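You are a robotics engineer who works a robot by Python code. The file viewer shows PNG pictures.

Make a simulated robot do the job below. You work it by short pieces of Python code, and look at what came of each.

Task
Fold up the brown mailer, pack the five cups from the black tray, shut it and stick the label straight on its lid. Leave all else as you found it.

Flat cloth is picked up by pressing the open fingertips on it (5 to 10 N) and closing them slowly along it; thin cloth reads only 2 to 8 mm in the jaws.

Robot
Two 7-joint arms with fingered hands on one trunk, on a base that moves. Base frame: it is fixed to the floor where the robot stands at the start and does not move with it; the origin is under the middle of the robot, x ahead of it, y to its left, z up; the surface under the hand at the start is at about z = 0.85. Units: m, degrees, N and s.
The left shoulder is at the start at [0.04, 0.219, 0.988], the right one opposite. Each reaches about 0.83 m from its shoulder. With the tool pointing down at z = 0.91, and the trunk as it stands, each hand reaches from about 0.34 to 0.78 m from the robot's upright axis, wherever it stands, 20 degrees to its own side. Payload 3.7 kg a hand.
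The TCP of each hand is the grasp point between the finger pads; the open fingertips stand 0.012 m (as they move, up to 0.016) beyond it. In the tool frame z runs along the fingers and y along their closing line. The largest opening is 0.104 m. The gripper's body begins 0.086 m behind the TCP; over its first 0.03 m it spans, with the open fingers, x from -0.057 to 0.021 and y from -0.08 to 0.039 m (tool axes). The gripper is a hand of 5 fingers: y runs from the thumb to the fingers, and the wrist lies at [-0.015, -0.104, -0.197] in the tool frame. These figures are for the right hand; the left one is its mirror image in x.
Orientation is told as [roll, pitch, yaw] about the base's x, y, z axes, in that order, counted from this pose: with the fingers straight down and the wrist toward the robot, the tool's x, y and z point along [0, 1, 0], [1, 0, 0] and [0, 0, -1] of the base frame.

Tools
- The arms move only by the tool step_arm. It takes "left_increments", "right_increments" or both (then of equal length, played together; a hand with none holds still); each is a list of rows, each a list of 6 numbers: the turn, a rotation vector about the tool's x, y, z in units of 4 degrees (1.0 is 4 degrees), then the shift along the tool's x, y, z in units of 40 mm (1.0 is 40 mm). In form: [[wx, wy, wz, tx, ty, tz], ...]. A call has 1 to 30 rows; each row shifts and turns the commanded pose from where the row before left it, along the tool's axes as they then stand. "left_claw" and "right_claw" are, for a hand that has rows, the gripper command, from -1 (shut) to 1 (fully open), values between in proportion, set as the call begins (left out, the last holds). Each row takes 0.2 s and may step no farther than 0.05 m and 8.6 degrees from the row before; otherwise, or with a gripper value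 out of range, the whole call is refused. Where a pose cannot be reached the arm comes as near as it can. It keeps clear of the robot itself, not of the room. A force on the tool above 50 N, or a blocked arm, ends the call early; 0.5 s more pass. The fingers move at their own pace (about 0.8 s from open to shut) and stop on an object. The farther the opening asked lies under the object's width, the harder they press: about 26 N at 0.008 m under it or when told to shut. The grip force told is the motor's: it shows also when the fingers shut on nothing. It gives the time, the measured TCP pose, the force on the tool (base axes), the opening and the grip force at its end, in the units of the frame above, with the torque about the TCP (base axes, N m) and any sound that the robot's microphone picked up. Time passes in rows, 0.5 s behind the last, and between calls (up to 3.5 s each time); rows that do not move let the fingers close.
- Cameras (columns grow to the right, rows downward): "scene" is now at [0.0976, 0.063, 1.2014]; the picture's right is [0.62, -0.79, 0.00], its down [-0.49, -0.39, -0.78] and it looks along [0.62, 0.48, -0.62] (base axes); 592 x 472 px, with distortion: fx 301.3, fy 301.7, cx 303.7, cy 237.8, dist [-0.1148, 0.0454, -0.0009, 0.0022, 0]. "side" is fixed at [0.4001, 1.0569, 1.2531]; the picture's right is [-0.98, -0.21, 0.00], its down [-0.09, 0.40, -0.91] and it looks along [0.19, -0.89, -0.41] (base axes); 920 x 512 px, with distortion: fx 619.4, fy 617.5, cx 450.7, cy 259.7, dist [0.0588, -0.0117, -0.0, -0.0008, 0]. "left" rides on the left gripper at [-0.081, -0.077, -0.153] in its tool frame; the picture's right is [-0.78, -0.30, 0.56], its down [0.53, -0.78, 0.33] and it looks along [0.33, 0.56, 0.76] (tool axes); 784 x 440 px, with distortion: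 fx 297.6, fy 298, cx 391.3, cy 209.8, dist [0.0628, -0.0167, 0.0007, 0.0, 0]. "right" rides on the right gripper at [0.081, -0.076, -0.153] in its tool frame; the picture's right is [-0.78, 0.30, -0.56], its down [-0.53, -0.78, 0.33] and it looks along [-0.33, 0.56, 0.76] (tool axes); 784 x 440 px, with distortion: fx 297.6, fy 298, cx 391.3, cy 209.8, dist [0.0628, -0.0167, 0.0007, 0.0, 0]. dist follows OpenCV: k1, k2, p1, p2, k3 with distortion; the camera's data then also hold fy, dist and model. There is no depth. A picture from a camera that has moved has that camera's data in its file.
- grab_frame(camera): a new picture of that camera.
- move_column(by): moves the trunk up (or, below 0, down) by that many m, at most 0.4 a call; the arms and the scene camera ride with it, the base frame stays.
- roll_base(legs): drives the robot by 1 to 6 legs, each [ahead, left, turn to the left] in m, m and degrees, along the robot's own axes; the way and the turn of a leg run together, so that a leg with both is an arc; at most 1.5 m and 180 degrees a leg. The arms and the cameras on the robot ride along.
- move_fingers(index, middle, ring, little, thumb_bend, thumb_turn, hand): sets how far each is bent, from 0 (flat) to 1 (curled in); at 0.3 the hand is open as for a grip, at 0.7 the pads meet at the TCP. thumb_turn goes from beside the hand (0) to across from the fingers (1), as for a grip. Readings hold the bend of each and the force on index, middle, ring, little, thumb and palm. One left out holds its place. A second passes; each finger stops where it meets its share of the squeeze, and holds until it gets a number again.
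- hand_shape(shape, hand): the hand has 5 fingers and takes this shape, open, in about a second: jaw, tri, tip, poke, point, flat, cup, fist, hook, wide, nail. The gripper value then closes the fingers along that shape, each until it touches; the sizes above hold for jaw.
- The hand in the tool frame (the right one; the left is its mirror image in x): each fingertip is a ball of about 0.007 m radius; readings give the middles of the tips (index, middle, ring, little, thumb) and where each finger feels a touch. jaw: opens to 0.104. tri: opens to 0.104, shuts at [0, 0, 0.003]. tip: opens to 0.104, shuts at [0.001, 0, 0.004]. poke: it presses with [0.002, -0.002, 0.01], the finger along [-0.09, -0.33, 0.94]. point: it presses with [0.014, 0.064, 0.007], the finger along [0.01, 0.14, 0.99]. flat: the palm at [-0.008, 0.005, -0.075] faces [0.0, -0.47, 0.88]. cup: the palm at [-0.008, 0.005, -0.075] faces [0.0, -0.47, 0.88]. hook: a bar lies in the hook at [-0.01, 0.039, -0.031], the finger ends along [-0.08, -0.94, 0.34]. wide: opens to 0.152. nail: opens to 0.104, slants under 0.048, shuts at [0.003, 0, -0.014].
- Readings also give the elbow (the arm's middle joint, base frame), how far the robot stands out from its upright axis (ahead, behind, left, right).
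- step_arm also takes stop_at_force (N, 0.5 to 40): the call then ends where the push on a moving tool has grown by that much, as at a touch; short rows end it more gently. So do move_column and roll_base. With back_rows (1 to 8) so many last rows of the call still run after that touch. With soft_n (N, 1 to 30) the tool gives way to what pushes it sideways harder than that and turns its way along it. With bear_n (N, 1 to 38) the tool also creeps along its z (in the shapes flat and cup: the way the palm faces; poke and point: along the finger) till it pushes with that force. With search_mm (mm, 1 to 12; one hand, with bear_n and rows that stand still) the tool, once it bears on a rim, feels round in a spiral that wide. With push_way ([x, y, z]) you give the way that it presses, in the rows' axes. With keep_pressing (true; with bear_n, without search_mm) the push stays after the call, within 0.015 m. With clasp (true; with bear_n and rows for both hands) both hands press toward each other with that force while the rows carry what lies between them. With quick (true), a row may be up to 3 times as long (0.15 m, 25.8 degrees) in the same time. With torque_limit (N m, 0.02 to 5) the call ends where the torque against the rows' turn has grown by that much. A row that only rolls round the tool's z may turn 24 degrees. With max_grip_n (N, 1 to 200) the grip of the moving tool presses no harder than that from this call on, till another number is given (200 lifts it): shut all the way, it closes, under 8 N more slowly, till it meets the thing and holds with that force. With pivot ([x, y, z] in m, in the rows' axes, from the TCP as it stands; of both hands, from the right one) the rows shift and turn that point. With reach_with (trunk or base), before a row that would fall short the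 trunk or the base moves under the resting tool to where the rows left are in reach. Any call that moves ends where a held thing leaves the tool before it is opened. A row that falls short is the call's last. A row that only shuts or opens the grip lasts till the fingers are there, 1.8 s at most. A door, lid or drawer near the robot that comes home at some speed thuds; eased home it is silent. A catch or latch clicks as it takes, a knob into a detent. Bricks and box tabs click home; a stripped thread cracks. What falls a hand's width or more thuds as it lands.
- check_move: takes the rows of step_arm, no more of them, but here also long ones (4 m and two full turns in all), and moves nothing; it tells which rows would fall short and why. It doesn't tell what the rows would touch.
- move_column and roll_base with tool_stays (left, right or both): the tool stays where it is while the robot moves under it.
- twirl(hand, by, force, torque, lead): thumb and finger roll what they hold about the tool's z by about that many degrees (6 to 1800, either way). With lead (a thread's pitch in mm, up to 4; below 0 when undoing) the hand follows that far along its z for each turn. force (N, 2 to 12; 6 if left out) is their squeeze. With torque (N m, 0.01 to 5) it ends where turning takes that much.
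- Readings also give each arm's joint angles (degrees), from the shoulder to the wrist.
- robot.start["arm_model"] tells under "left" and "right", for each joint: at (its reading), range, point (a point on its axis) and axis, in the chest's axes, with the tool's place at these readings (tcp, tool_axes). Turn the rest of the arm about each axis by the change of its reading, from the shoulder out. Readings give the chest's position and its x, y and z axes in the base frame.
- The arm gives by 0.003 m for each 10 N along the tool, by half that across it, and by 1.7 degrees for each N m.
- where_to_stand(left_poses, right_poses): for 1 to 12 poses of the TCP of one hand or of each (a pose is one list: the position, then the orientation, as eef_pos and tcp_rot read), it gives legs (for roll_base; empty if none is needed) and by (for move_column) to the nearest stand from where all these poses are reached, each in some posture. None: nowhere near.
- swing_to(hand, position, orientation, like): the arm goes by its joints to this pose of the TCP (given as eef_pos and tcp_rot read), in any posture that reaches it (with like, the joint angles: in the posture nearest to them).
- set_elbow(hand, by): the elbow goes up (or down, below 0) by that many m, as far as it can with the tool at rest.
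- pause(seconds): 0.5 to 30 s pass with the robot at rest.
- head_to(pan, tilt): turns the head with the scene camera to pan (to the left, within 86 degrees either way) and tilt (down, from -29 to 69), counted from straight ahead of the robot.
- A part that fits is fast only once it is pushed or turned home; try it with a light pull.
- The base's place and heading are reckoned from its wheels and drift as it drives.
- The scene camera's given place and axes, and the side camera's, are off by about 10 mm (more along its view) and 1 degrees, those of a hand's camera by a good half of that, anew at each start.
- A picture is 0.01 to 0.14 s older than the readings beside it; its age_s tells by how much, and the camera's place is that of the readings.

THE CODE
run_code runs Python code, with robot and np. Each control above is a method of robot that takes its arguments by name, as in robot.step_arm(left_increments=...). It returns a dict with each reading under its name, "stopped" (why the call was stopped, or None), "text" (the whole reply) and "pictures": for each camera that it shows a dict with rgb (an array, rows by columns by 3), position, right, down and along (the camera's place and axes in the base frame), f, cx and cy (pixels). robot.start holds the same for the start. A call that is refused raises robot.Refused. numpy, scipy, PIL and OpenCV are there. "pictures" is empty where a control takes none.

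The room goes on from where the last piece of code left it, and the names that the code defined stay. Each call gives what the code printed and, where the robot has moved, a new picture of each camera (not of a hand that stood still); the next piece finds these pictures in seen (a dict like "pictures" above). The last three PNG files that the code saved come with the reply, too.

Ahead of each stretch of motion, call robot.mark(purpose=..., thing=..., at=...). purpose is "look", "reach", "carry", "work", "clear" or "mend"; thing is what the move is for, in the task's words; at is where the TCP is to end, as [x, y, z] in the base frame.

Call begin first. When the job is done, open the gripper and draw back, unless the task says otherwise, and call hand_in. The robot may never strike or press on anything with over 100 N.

Request:
begin()

```text
The code runs in /workdir/runs/start0.
clock: 0.0
left_eef_pos: [0.3426, 0.494, 0.9669]
left_tcp_rot: [0.1, 0.0, 0.0]
left_ft_force: [0.1, -0.2, -0.4]
left_ft_torque: [-0.03, 0.02, 0.0]
left_opening: 0.1037
left_grip_force: 0.2
left_shape: jaw
left_bend: [0.3, 0.3, 0.3, 0.3, 0.3, 0.97]
left_finger forces: [0.1, 0.1, 0.0, 0.1, 0.0, 0.0]
left_fingertips: [[-0.006, 0.0583, 0.0034], [0.0109, 0.0589, 0.0036], [0.0284, 0.0594, 0.0005], [0.0429, 0.0576, -0.0185], [0.0001, -0.0588, 0.0021]]
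left_joint angles: [-21.3, 80.8, 66.9, 108.1, 87.9, -99.3, 9.6]
left_elbow: [0.0371, 0.5341, 0.9545]
right_eef_pos: [0.4207, 0.0567, 0.9884]
right_tcp_rot: [-0.1, -0.1, 0.0]
right_ft_force: [0.1, 1.4, -0.1]
right_ft_torque: [0.01, -0.02, 0.01]
right_opening: 0.1034
right_grip_force: 0.0
right_shape: jaw
right_bend: [0.3, 0.3, 0.3, 0.3, 0.3, 0.97]
right_finger forces: [0.1, 0.0, 0.0, 0.0, 0.0, 0.1]
right_fingertips: [[0.0058, 0.0588, 0.0026], [-0.0112, 0.0585, 0.0035], [-0.0283, 0.0588, 0.0003], [-0.0424, 0.0571, -0.0193], [0.0002, -0.0588, 0.0025]]
right_joint angles: [116.3, 8.9, -79.8, 98.7, -99.3, 99.8, -91.8]
right_elbow: [0.3229, -0.2486, 1.1313]
trunk travel left (down, up): [-0.225, 0.246]
robot x, y, heading: [-0.0039, -0.0021, -0.1]
stands out: [0.498, 0.428, 0.594, 0.3]
chest position: [0.001, 0.0026, 0.9872]
chest axes: [[1.0, 0.0, -0.0004], [0.0, 1.0, -0.0024], [0.0004, 0.0024, 1.0]]
head pan, tilt: [38.0, 38.5]
at 0 s; pictures: scene, right, left, side
```

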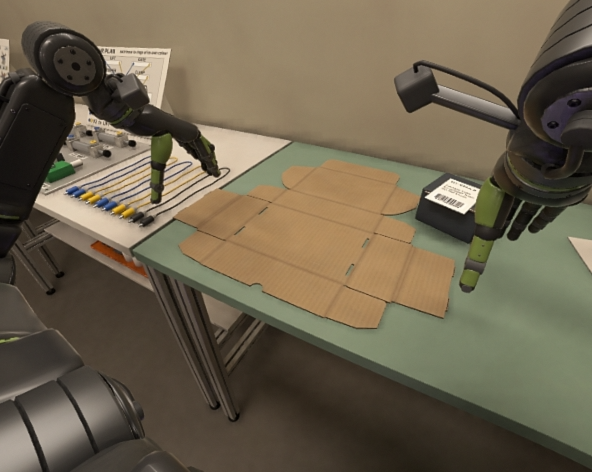

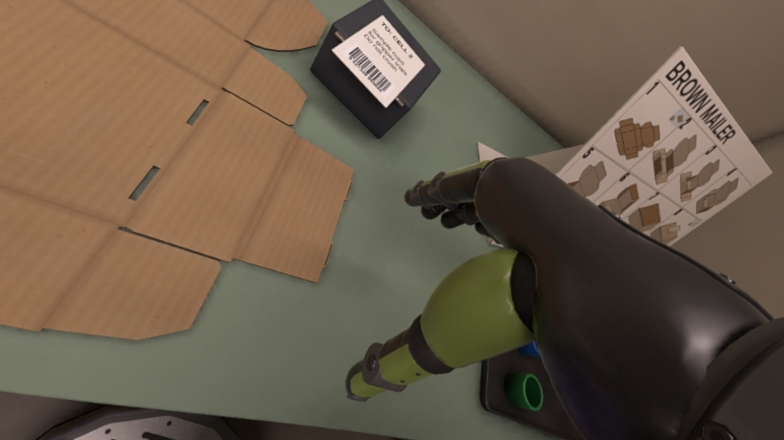

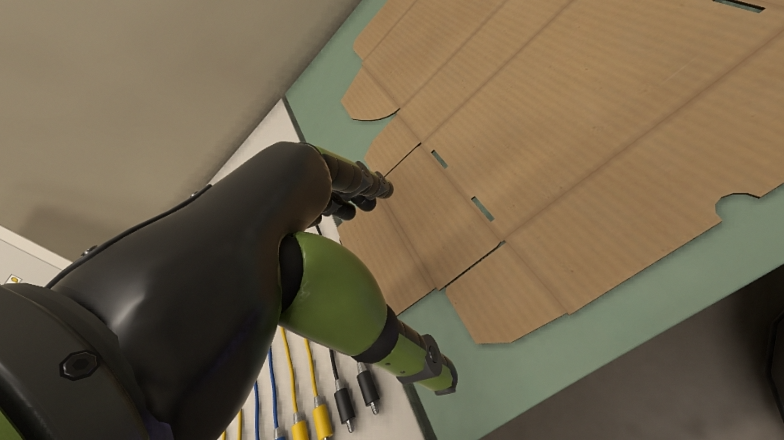

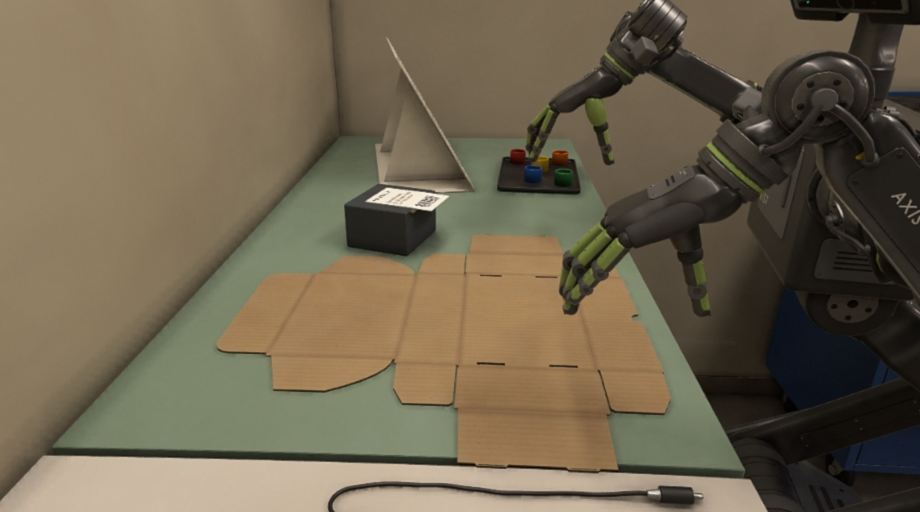

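```python
import numpy as np, cv2, json
from PIL import Image
st=robot.start
print([k for k in st.keys()])
for k,p in st['pictures'].items():
    print(k,{a:(b if a!='rgb' else b.shape) for a,b in p.items()})
print(json.dumps(st['arm_model'],default=lambda o:np.array(o).tolist()))
def save(name,rgb,box=None,s=2):
    im=Image.fromarray(np.asarray(rgb).astype(np.uint8))
    if box: im=im.crop(box)
    im=im.resize((int(im.width*s),int(im.height*s)),Image.LANCZOS)
    im.save(name)
P0=st['pictures']
save('a.png',P0['right']['rgb'],(520,30,784,270),4)
save('b.png',P0['side']['rgb'],(200,120,720,490),3)
save('c.png',P0['scene']['rgb'],(130,120,520,350),4)
```

```text
['stopped', 'text', 'clock', 'left_eef_pos', 'left_tcp_rot', 'left_ft_force', 'left_ft_torque', 'left_opening', 'left_grip_force', 'left_shape', 'left_bend', 'left_finger forces', 'left_fingertips', 'left_joint angles', 'left_elbow', 'right_eef_pos', 'right_tcp_rot', 'right_ft_force', 'right_ft_torque', 'right_opening', 'right_grip_force', 'right_shape', 'right_bend', 'right_finger forces', 'right_fingertips', 'right_joint angles', 'right_elbow', 'trunk travel left (down, up)', 'robot x, y, heading', 'stands out', 'chest position', 'chest axes', 'head pan, tilt', 'pictures', 'arm_model']
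scene {'position': array([0.0976, 0.063 , 1.2014]), 'right': array([ 0.6152, -0.7884,  0.0016]), 'down': array([-0.4916, -0.3852, -0.781 ]), 'along': array([ 0.6163,  0.4797, -0.6246]), 'f': 301.3, 'cx': 303.7, 'cy': 237.8, 'fy': 301.7, 'dist': array([-0.1148,  0.0454, -0.0009,  0.0022,  0.    ]), 'model': 'radial', 'age_s': 0.037, 'rgb': (472, 592, 3)}
right {'position': array([0.3466, 0.138 , 1.1422]), 'right': array([ 0.2972, -0.7752,  0.5574]), 'down': array([-0.7771, -0.5356, -0.3306]), 'along': array([ 0.5549, -0.335 , -0.7615]), 'f': 297.6, 'cx': 391.3, 'cy': 209.8, 'fy': 298.0, 'dist': array([ 0.0628, -0.0167,  0.0007,  0.    ,  0.    ]), 'model': 'radial', 'age_s': 0.038, 'rgb': (440, 784, 3)}
left {'position': array([0.2661, 0.413 , 1.1205]), 'right': array([-0.2972, -0.7766, -0.5555]), 'down': array([-0.7766,  0.5351, -0.3326]), 'along': array([ 0.5556,  0.3326, -0.7621]), 'f': 297.6, 'cx': 391.3, 'cy': 209.8, 'fy': 298.0, 'dist': array([ 0.0628, -0.0167,  0.0007,  0.    ,  0.    ]), 'model': 'radial', 'age_s': 0.023, 'rgb': (440, 784, 3)}
side {'position': array([0.4001, 1.0569, 1.2531]), 'right': array([-0.9769, -0.2136,  0.    ]), 'down': array([-0.0885,  0.4046, -0.9102]), 'along': array([ 0.1944, -0.8892, -0.4142]), 'f': 619.4, 'cx': 450.7, 'cy': 259.7, 'fy': 617.5, 'dist': array([ 0.0588, -0.0117, -0.    , -0.0008,  0.    ]), 'model': 'radial', 'age_s': 0.07, 'rgb': (512, 920, 3)}
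{"left": {"at": [-21.29, 80.85, 66.89, 108.07, 87.94, -99.3, 9.63], "range": [[-66.0, 170.0], [-23.0, 147.0], [-147.0, 147.0], [2.0, 144.0], [-164.0, 164.0], [-115.0, 115.0], [-172.0, 172.0]], "point": [[0.0396, 0.1483, 0.001], [0.0396, 0.2168, 0.0011], [0.0341, 0.3108, -0.0128], [0.0352, 0.5329, -0.0311], [0.102, 0.5368, 0.0375], [0.2371, 0.5032, 0.1798], [0.2703, 0.5033, 0.1359]], "axis": [[0.0, -1.0, -0.0024], [0.9319, 0.0009, -0.3626], [0.0577, -0.9876, 0.1459], [0.7166, -0.0608, -0.6948], [-0.6787, 0.1689, -0.7147], [-0.1349, -0.9853, -0.1047], [-0.6028, -0.0022, 0.7979]], "slides": [false, false, false, false, false, false, false], "tcp": [0.3418, 0.4888, -0.0174], "tool_axes": [[0.0015, 1.0, 0.0039], [1.0, -0.0015, 0.0012], [0.0012, 0.0039, -1.0]]}, "right": {"at": [116.29, 8.89, -79.83, 98.75, -99.3, 99.81, -91.84], "range": [[-66.0, 170.0], [-23.0, 147.0], [-147.0, 147.0], [2.0, 144.0], [-164.0, 164.0], [-115.0, 115.0], [-172.0, 172.0]], "point": [[0.0396, -0.153, 0.0002], [0.0396, -0.2215, 0.0001], [0.1239, -0.2363, 0.0417], [0.3217, -0.2514, 0.1434], [0.3321, -0.1593, 0.1677], [0.3168, 0.0366, 0.1993], [0.3499, 0.0368, 0.1554]], "axis": [[0.0, -1.0, -0.0024], [0.4433, 0.0021, -0.8964], [0.8856, -0.1557, 0.4376], [-0.4608, -0.1765, 0.8698], [-0.0772, 0.9843, 0.1588], [-0.798, 0.0345, -0.6017], [0.6021, 0.003, -0.7984]], "slides": [false, false, false, false, false, false, false], "tcp": [0.4213, 0.0524, 0.0021], "tool_axes": [[0.0002, 1.0, 0.0039], [1.0, -0.0002, 0.0004], [0.0004, 0.0039, -1.0]]}}
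at 0 s; pictures: a.png, b.png, c.png
```

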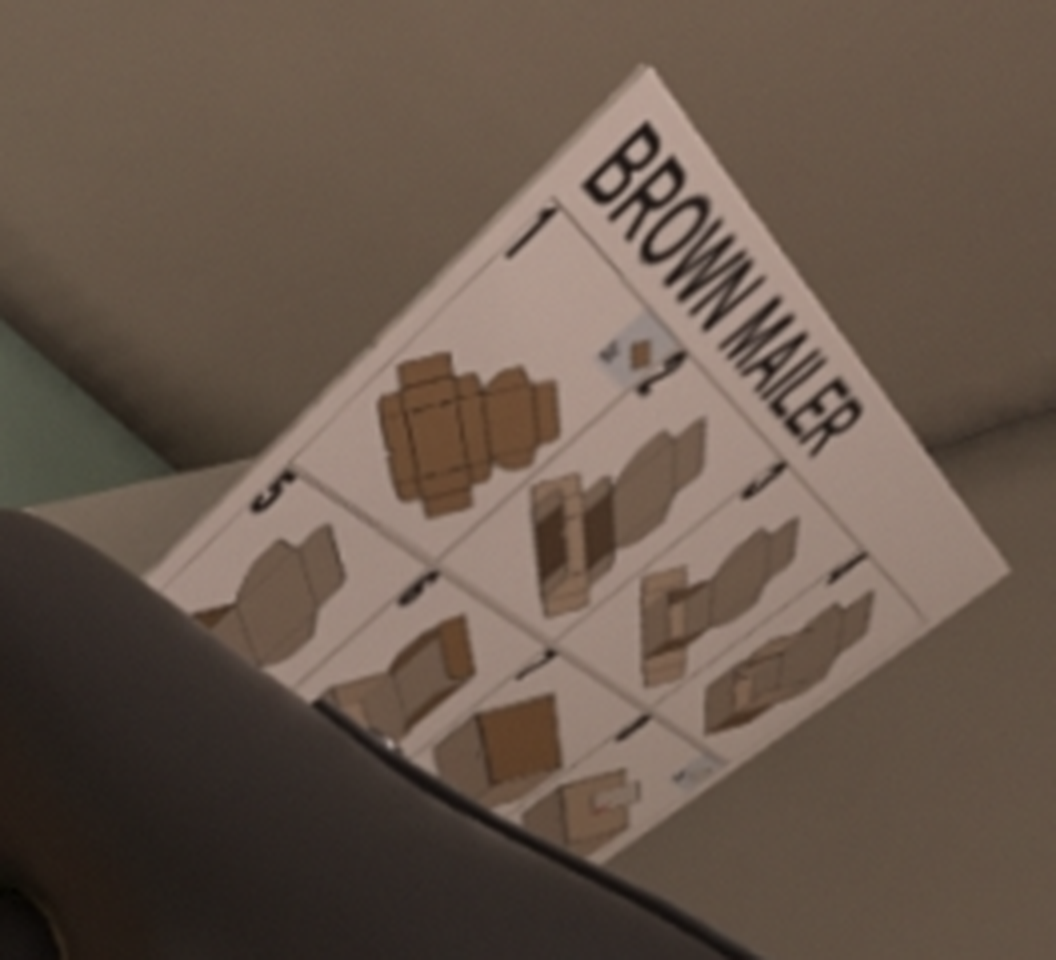

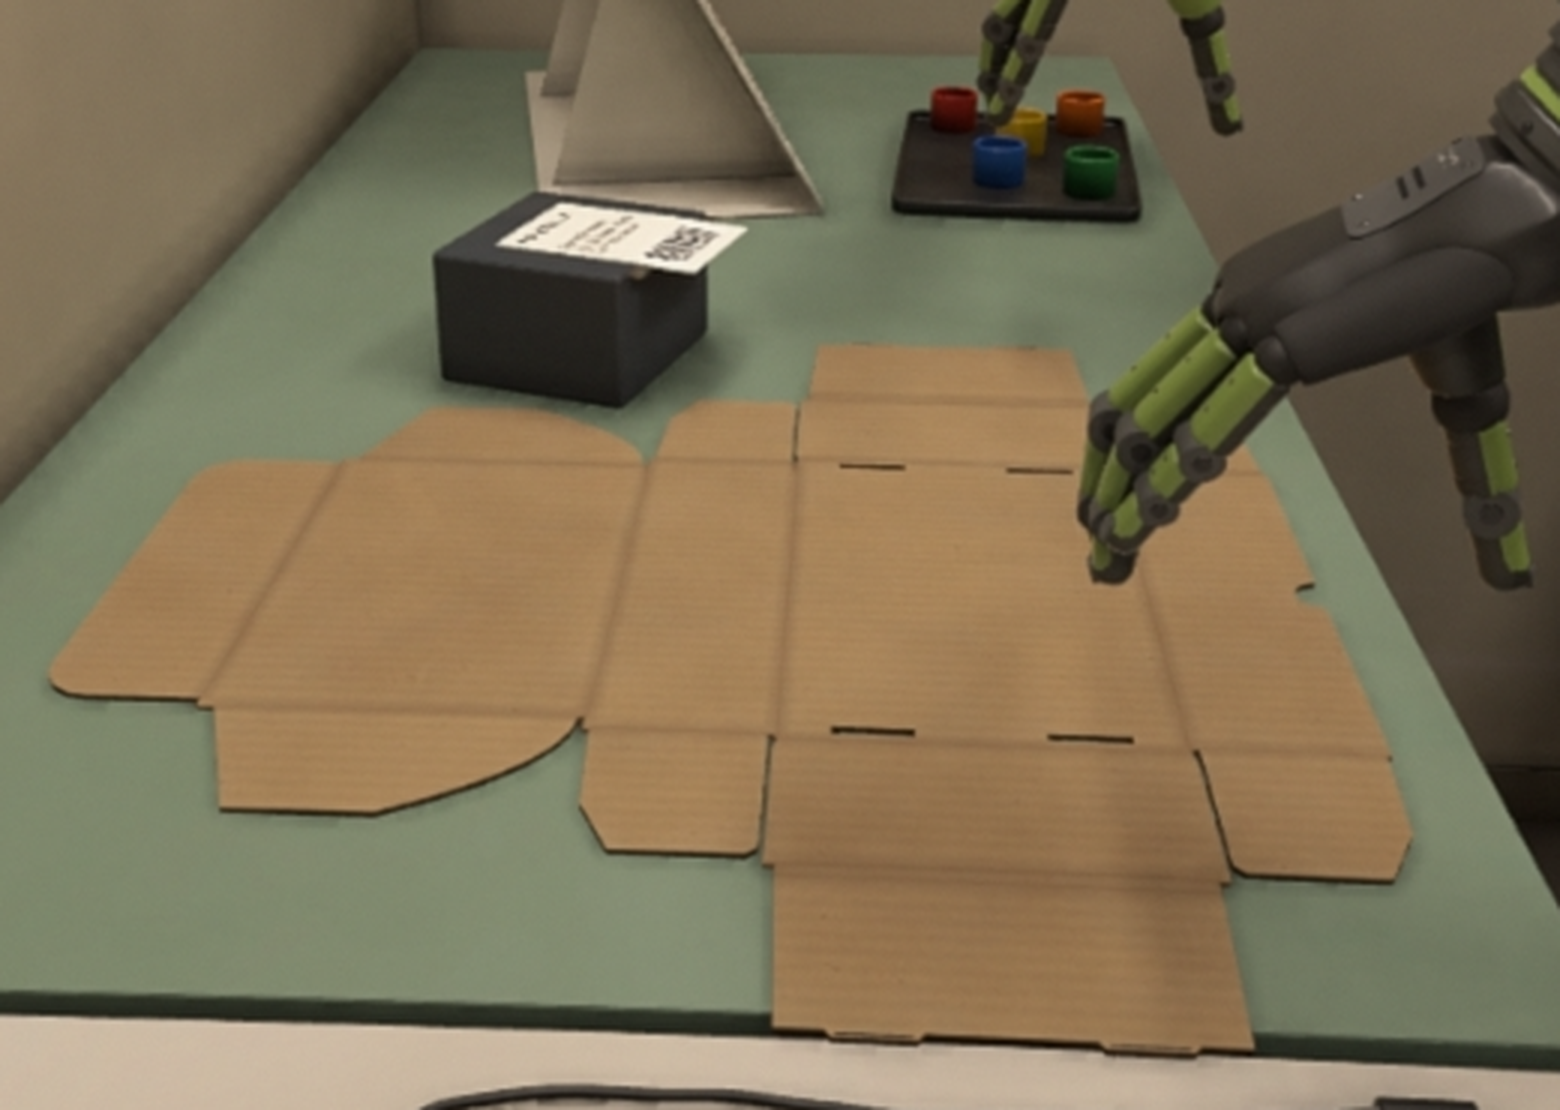

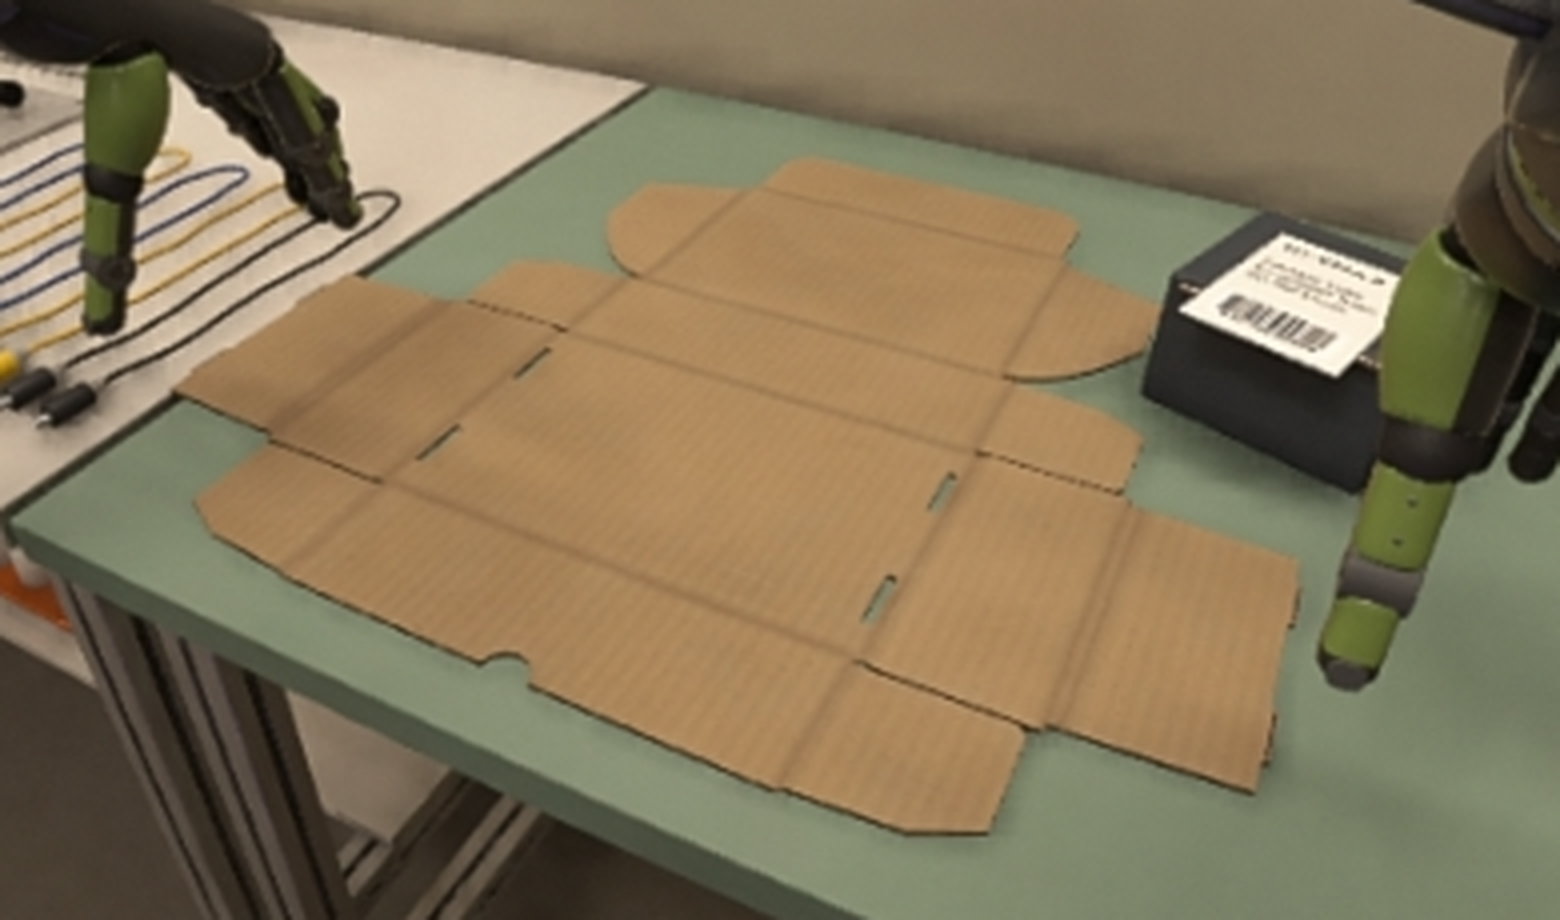

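```python
def camK(p):
    return np.array([[p['f'],0,p['cx']],[0,p.get('fy',p['f']),p['cy']],[0,0,1.]]),np.array(p['dist'],float)
def camR(p): return np.array([p['right'],p['down'],p['along']],float)
def proj(p,X):
    X=np.atleast_2d(np.array(X,float)); K,d=camK(p)
    c=(X-np.array(p['position']))@camR(p).T
    x=c[:,0]/c[:,2]; y=c[:,1]/c[:,2]; r2=x*x+y*y
    f=1+d[0]*r2+d[1]*r2*r2+d[4]*r2**3
    xd=x*f+2*d[2]*x*y+d[3]*(r2+2*x*x); yd=y*f+d[2]*(r2+2*y*y)+2*d[3]*x*y
    return np.stack([K[0,0]*xd+K[0,2],K[1,1]*yd+K[1,2]],1)
def ray(p,uv):
    K,d=camK(p); uv=np.array(uv,float).reshape(-1,1,2)
    n=cv2.undistortPointsIter(uv,K,d,None,None,(cv2.TERM_CRITERIA_COUNT|cv2.TERM_CRITERIA_EPS,100,1e-9)).reshape(-1,2)
    v=np.c_[n,np.ones(len(n))]@camR(p)
    return v/np.linalg.norm(v,axis=1,keepdims=True)
def onz(p,uv,z):
    v=ray(p,uv); o=np.array(p['position']); t=(z-o[2])/v[:,2]
    return o+v*t[:,None]
def tri(obs):
    A=np.zeros((3,3));b=np.zeros(3)
    for p,uv in obs:
        v=ray(p,uv)[0];M=np.eye(3)-np.outer(v,v);A+=M;b+=M@np.array(p['position'])
    X=np.linalg.solve(A,b)
    return X,[np.round(proj(p,X)[0]-uv,1) for p,uv in obs]
def rect(p,z,x0=0.25,x1=0.85,y0=0.0,y1=0.62,res=0.0005,grid=True):
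    xs=np.arange(x1,x0,-res); ys=np.arange(y1,y0,-res)
    Y,X=np.meshgrid(ys,xs)
    W=np.stack([X.ravel(),Y.ravel(),np.full(X.size,z)],1)
    uv=proj(p,W)
    c=(W-np.array(p['position']))@camR(p).T
    bad=(c[:,2]<0.01)|((c[:,0]**2+c[:,1]**2)/c[:,2]**2>3)
    uv[bad]=-10
    im=cv2.remap(np.asarray(p['rgb']).astype(np.uint8),uv[:,0].reshape(X.shape).astype(np.float32),uv[:,1].reshape(X.shape).astype(np.float32),cv2.INTER_CUBIC)
    if grid:
        for x in np.arange(np.ceil(x0/0.05)*0.05,x1,0.05):
            r=int(round((x1-x)/res)); cv2.line(im,(0,r),(15,r),(255,255,0),1); cv2.putText(im,'%.2f'%x,(16,r+4),0,0.45,(255,255,0),1)
            for y in np.arange(np.ceil(y0/0.05)*0.05,y1,0.05):
                c_=int(round((y1-y)/res)); cv2.drawMarker(im,(c_,r),(0,255,255),cv2.MARKER_CROSS,7,1)
        for y in np.arange(np.ceil(y0/0.05)*0.05,y1,0.05):
            c_=int(round((y1-y)/res)); cv2.putText(im,'%.2f'%y,(c_-15,14),0,0.45,(255,255,0),1)
    return im
for n,k in zip('abc',['scene','side','left']):
    Image.fromarray(rect(P0[k],0.853)).save(n+'.png')
```

```text
at 0 s; pictures: a.png, b.png, c.png
```

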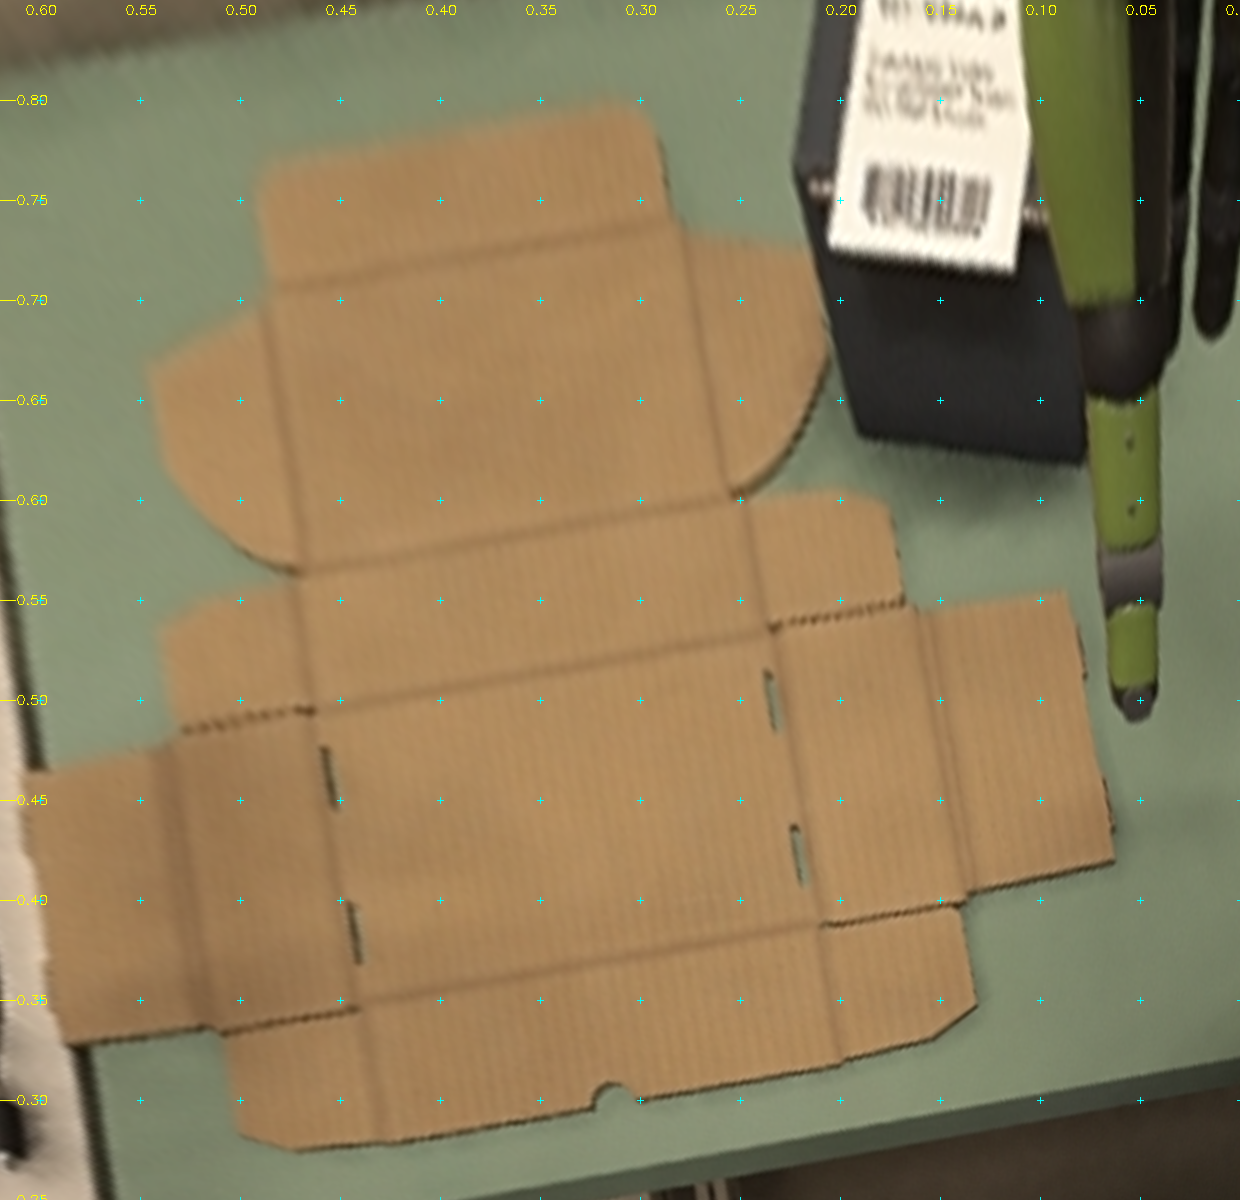

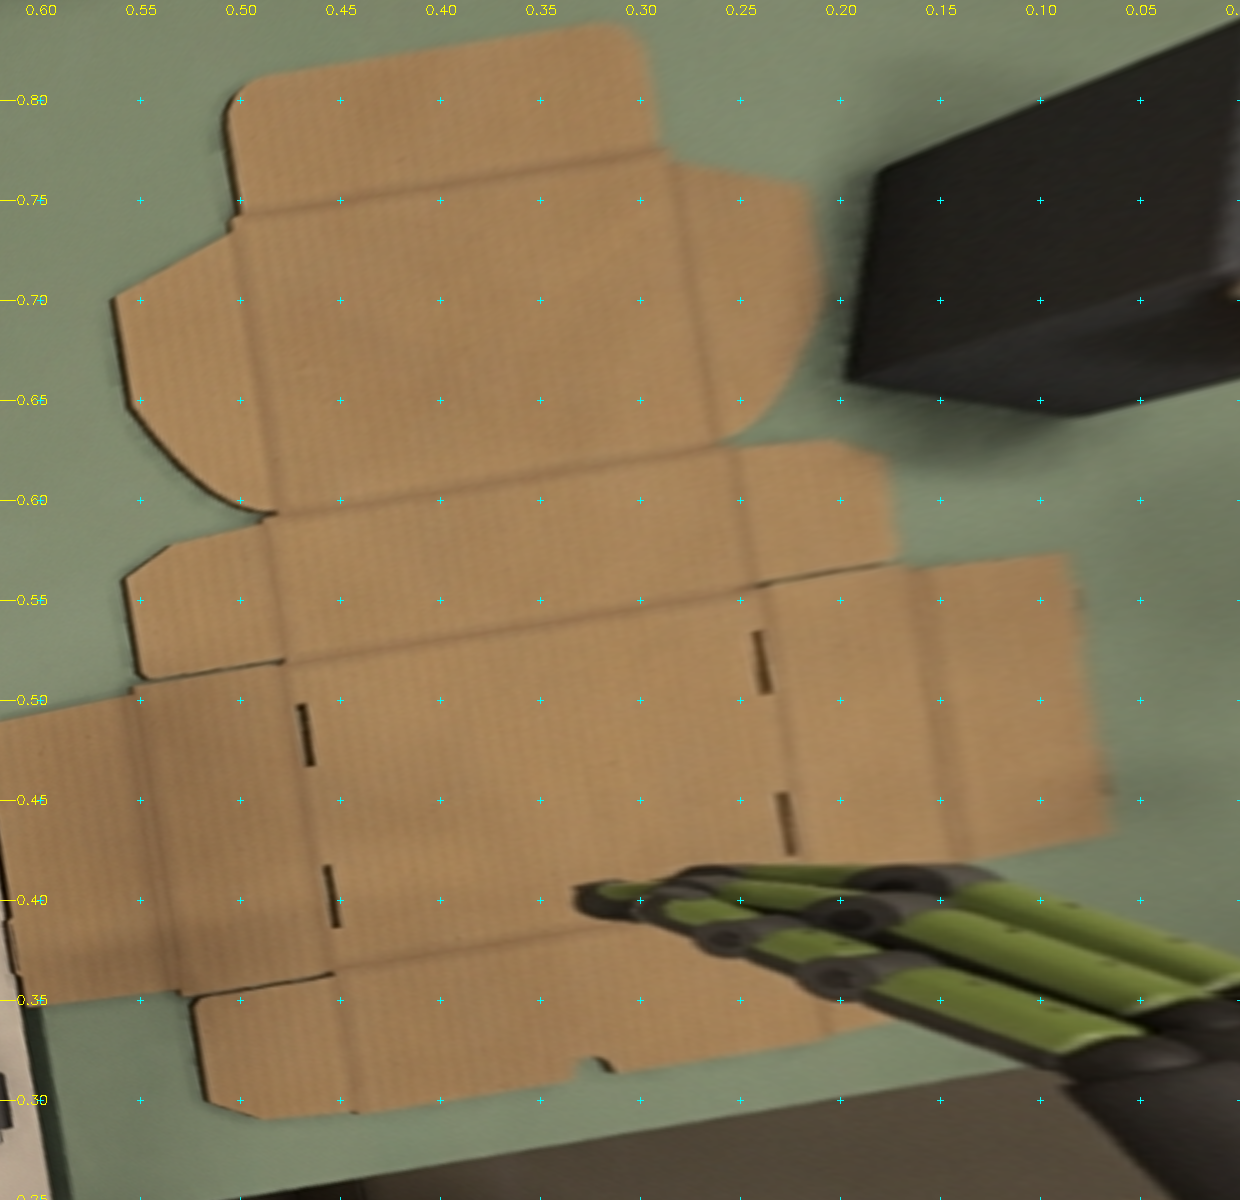

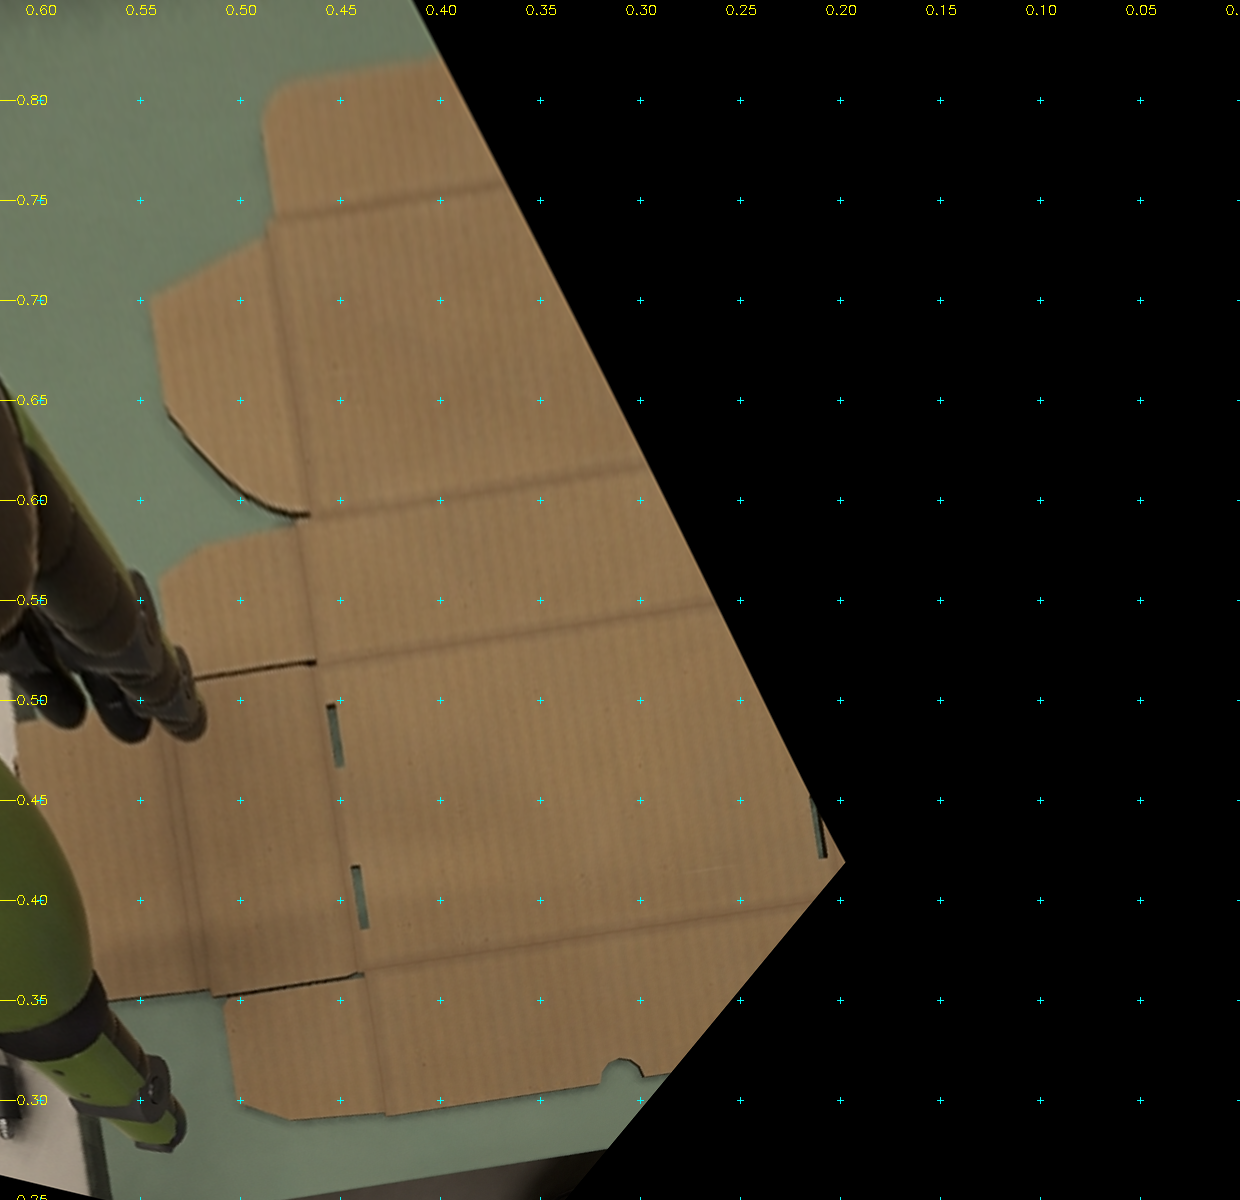

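```python
def zoom(name,p,box,s=4,step=20,pts=None,lines=None,gain=1.0):
    rgb=p['rgb'] if isinstance(p,dict) else p
    im=Image.fromarray(np.clip(np.asarray(rgb).astype(float)*gain,0,255).astype(np.uint8)).crop(box)
    im=np.array(im.resize((int(im.width*s),int(im.height*s)),Image.BICUBIC))
    f=lambda u,v:(int(round((u+0.5-box[0])*s-0.5)),int(round((v+0.5-box[1])*s-0.5)))
    if step:
        for u in range((box[0]//step+1)*step,box[2],step):
            cv2.putText(im,str(u),(f(u,0)[0]-12,12),0,0.4,(255,255,0),1)
            for v in range((box[1]//step+1)*step,box[3],step):
                cv2.drawMarker(im,f(u,v),(0,255,255),cv2.MARKER_CROSS,5,1)
        for v in range((box[1]//step+1)*step,box[3],step):
            cv2.putText(im,str(v),(0,f(0,v)[1]+4),0,0.4,(255,255,0),1)
    if pts is not None:
        for u,v in pts: 
            if abs(u)<5000 and abs(v)<5000: cv2.circle(im,f(u,v),3,(255,0,0),1)
    if lines is not None:
        for L in lines:
            L=np.array(L)
            if np.abs(L).max()<5000: cv2.polylines(im,[np.array([f(u,v) for u,v in L],np.int32)],False,(255,0,255),1,cv2.LINE_AA)
    Image.fromarray(im).save(name)
zoom('a.png',P0['right'],(0,0,450,360),3.5,gain=1.3)
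zoom('b.png',P0['left'],(330,0,784,360),3.5,gain=1.3)
zoom('c.png',P0['side'],(400,220,700,490),5,gain=1.2)
```

```text
at 0 s; pictures: a.png, b.png, c.png
```

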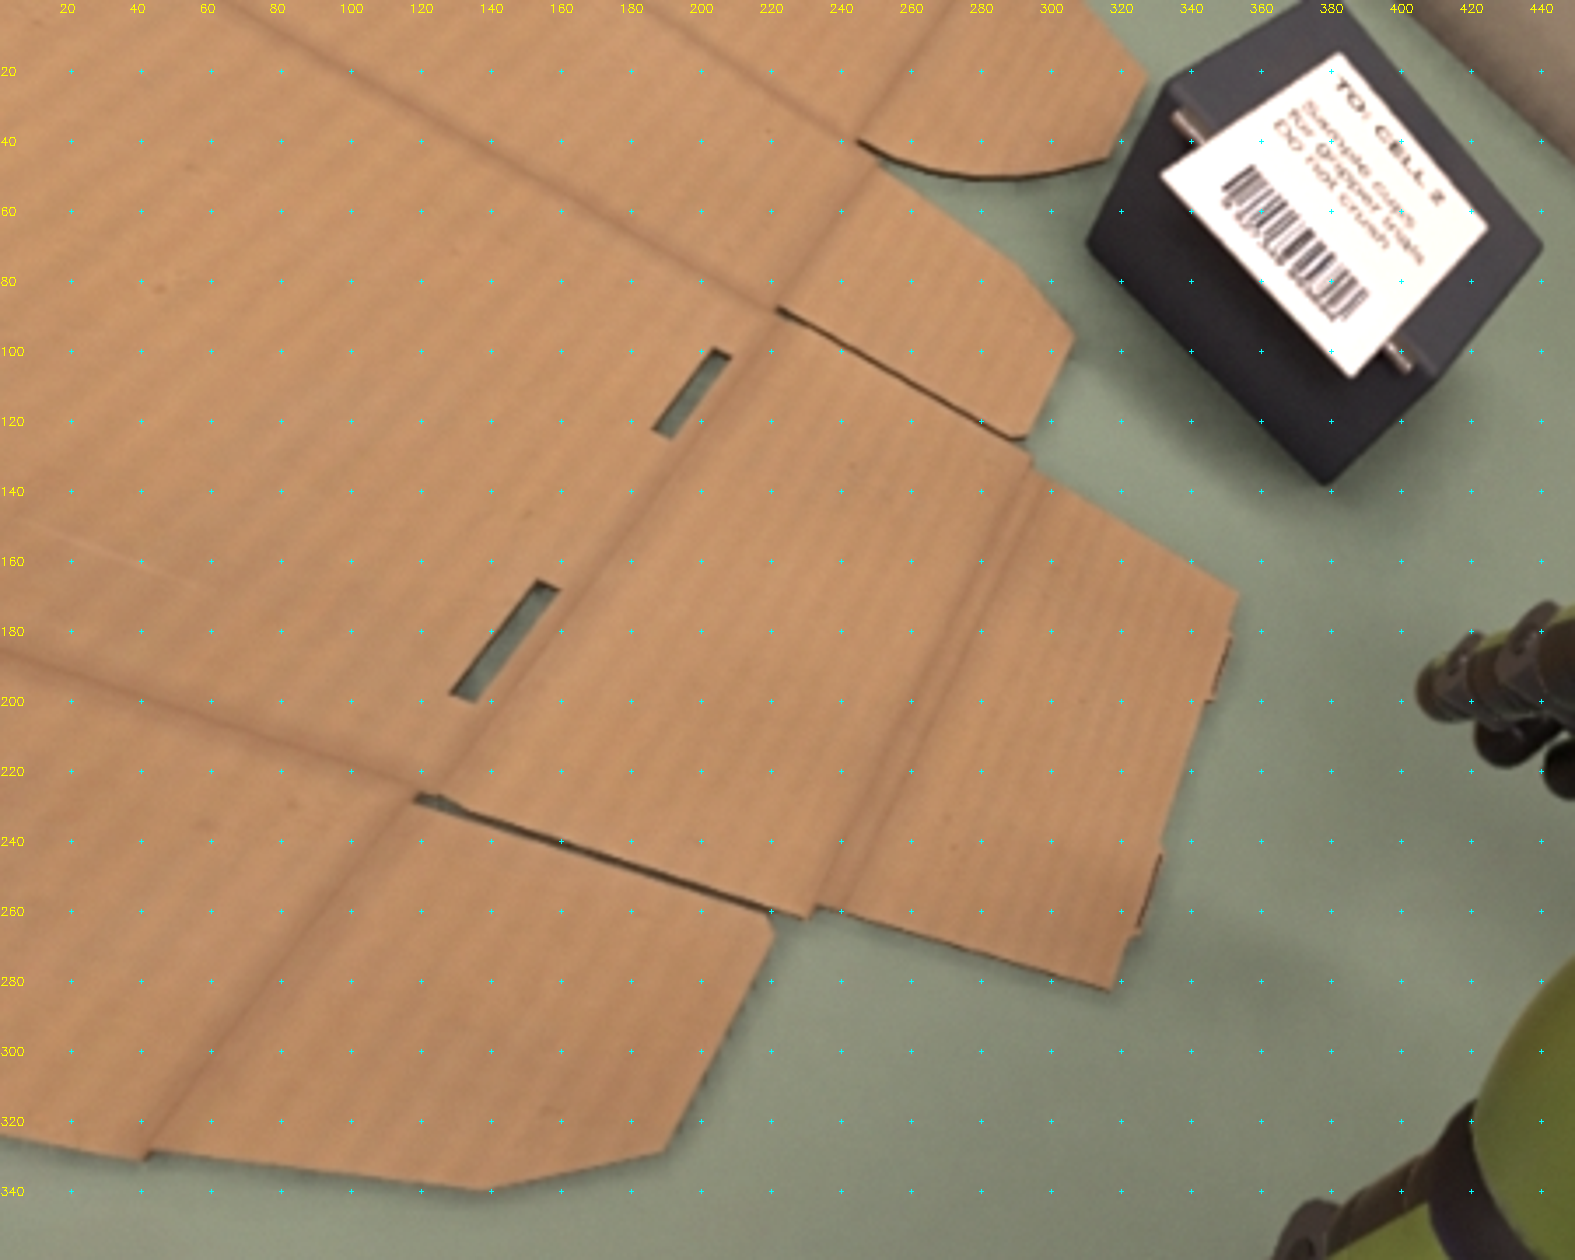

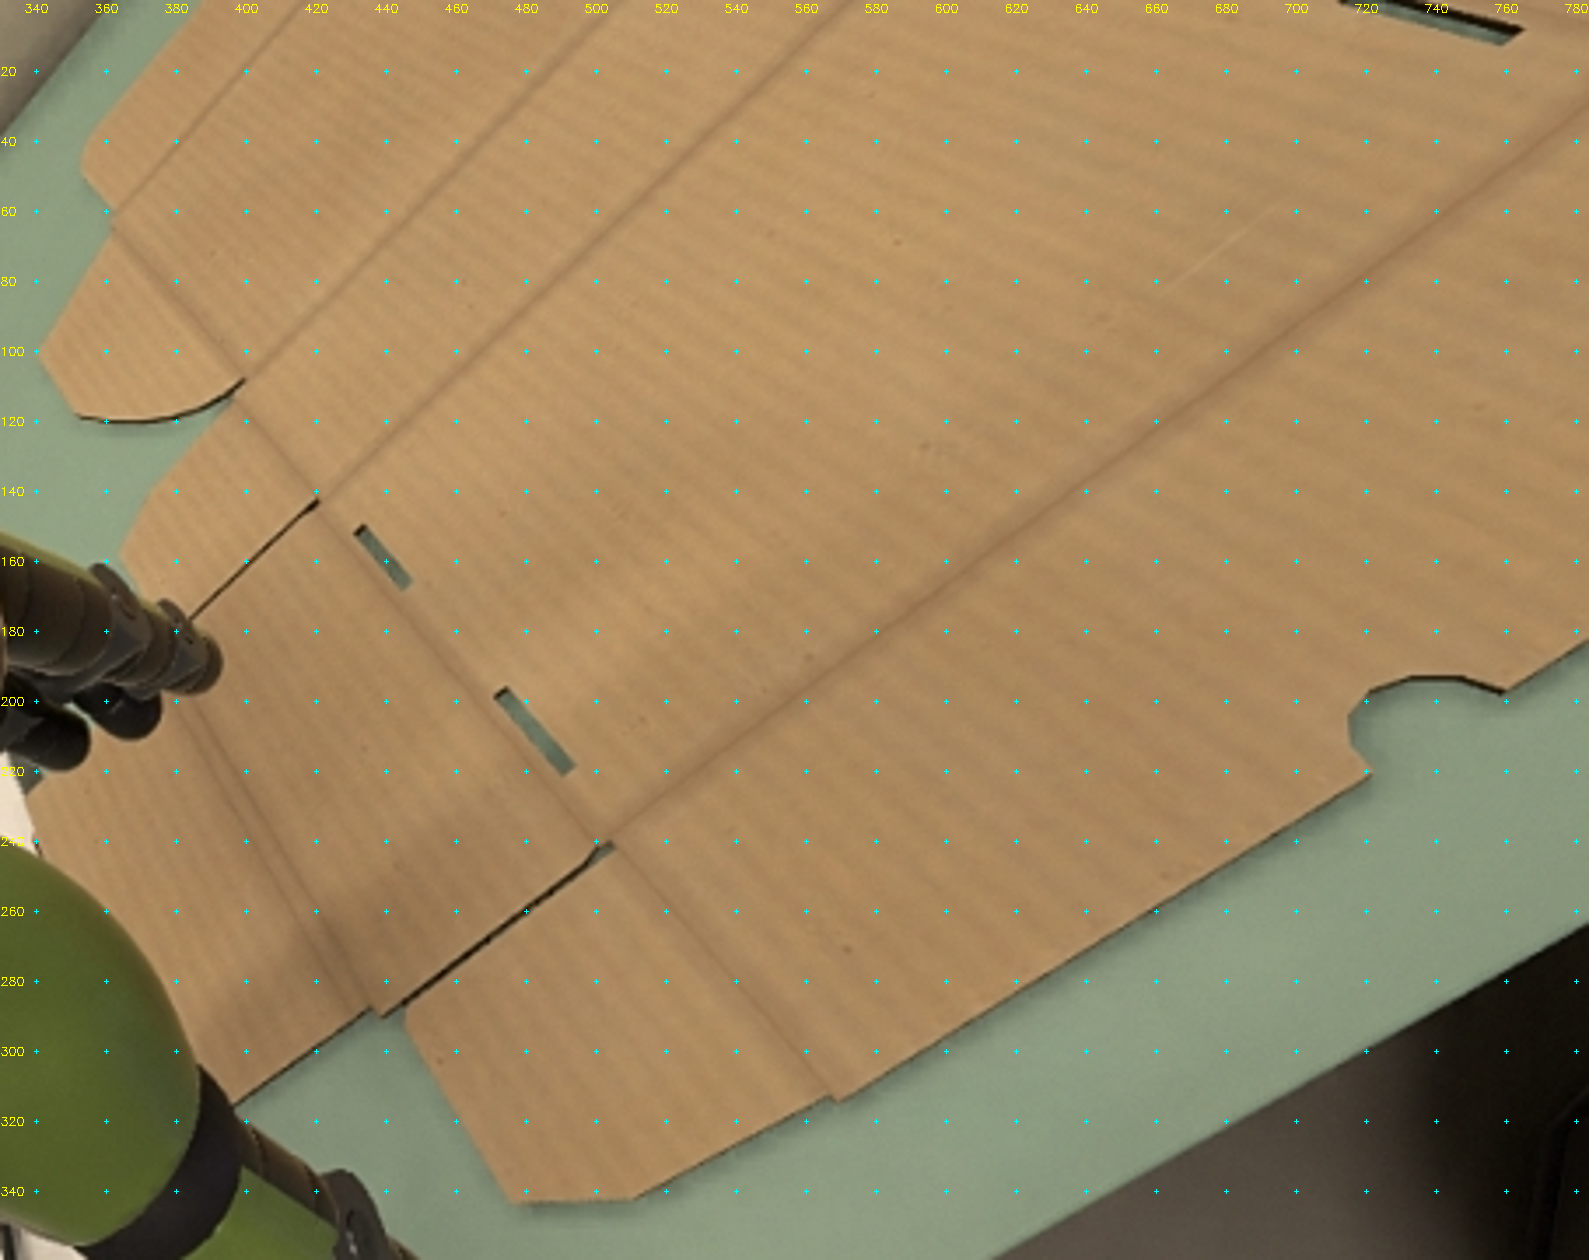

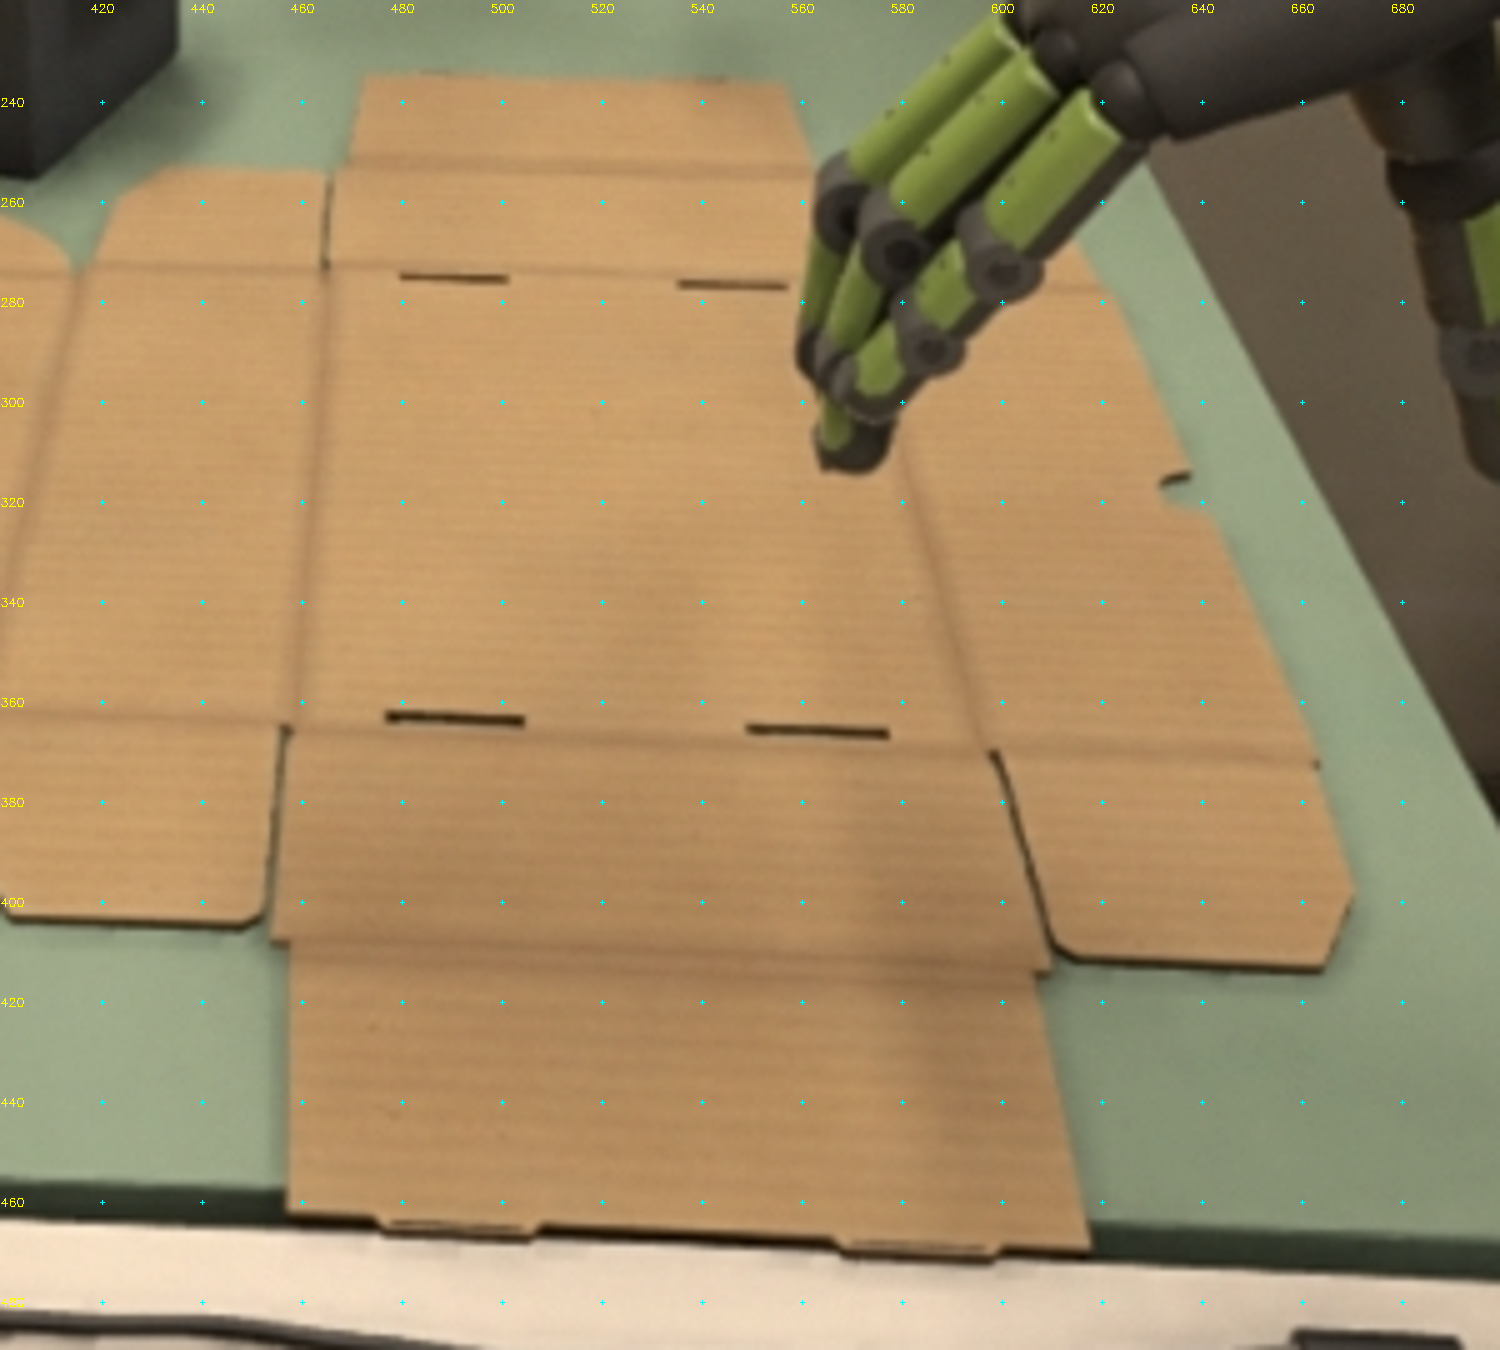

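```python
zoom('a.png',P0['scene'],(140,140,330,320),8,step=10,gain=1.2)
zoom('b.png',P0['scene'],(300,150,490,340),8,step=10,gain=1.2)
zoom('c.png',P0['side'],(200,170,470,410),5.5,gain=1.2)
```

```text
at 0 s; pictures: a.png, b.png, c.png
```

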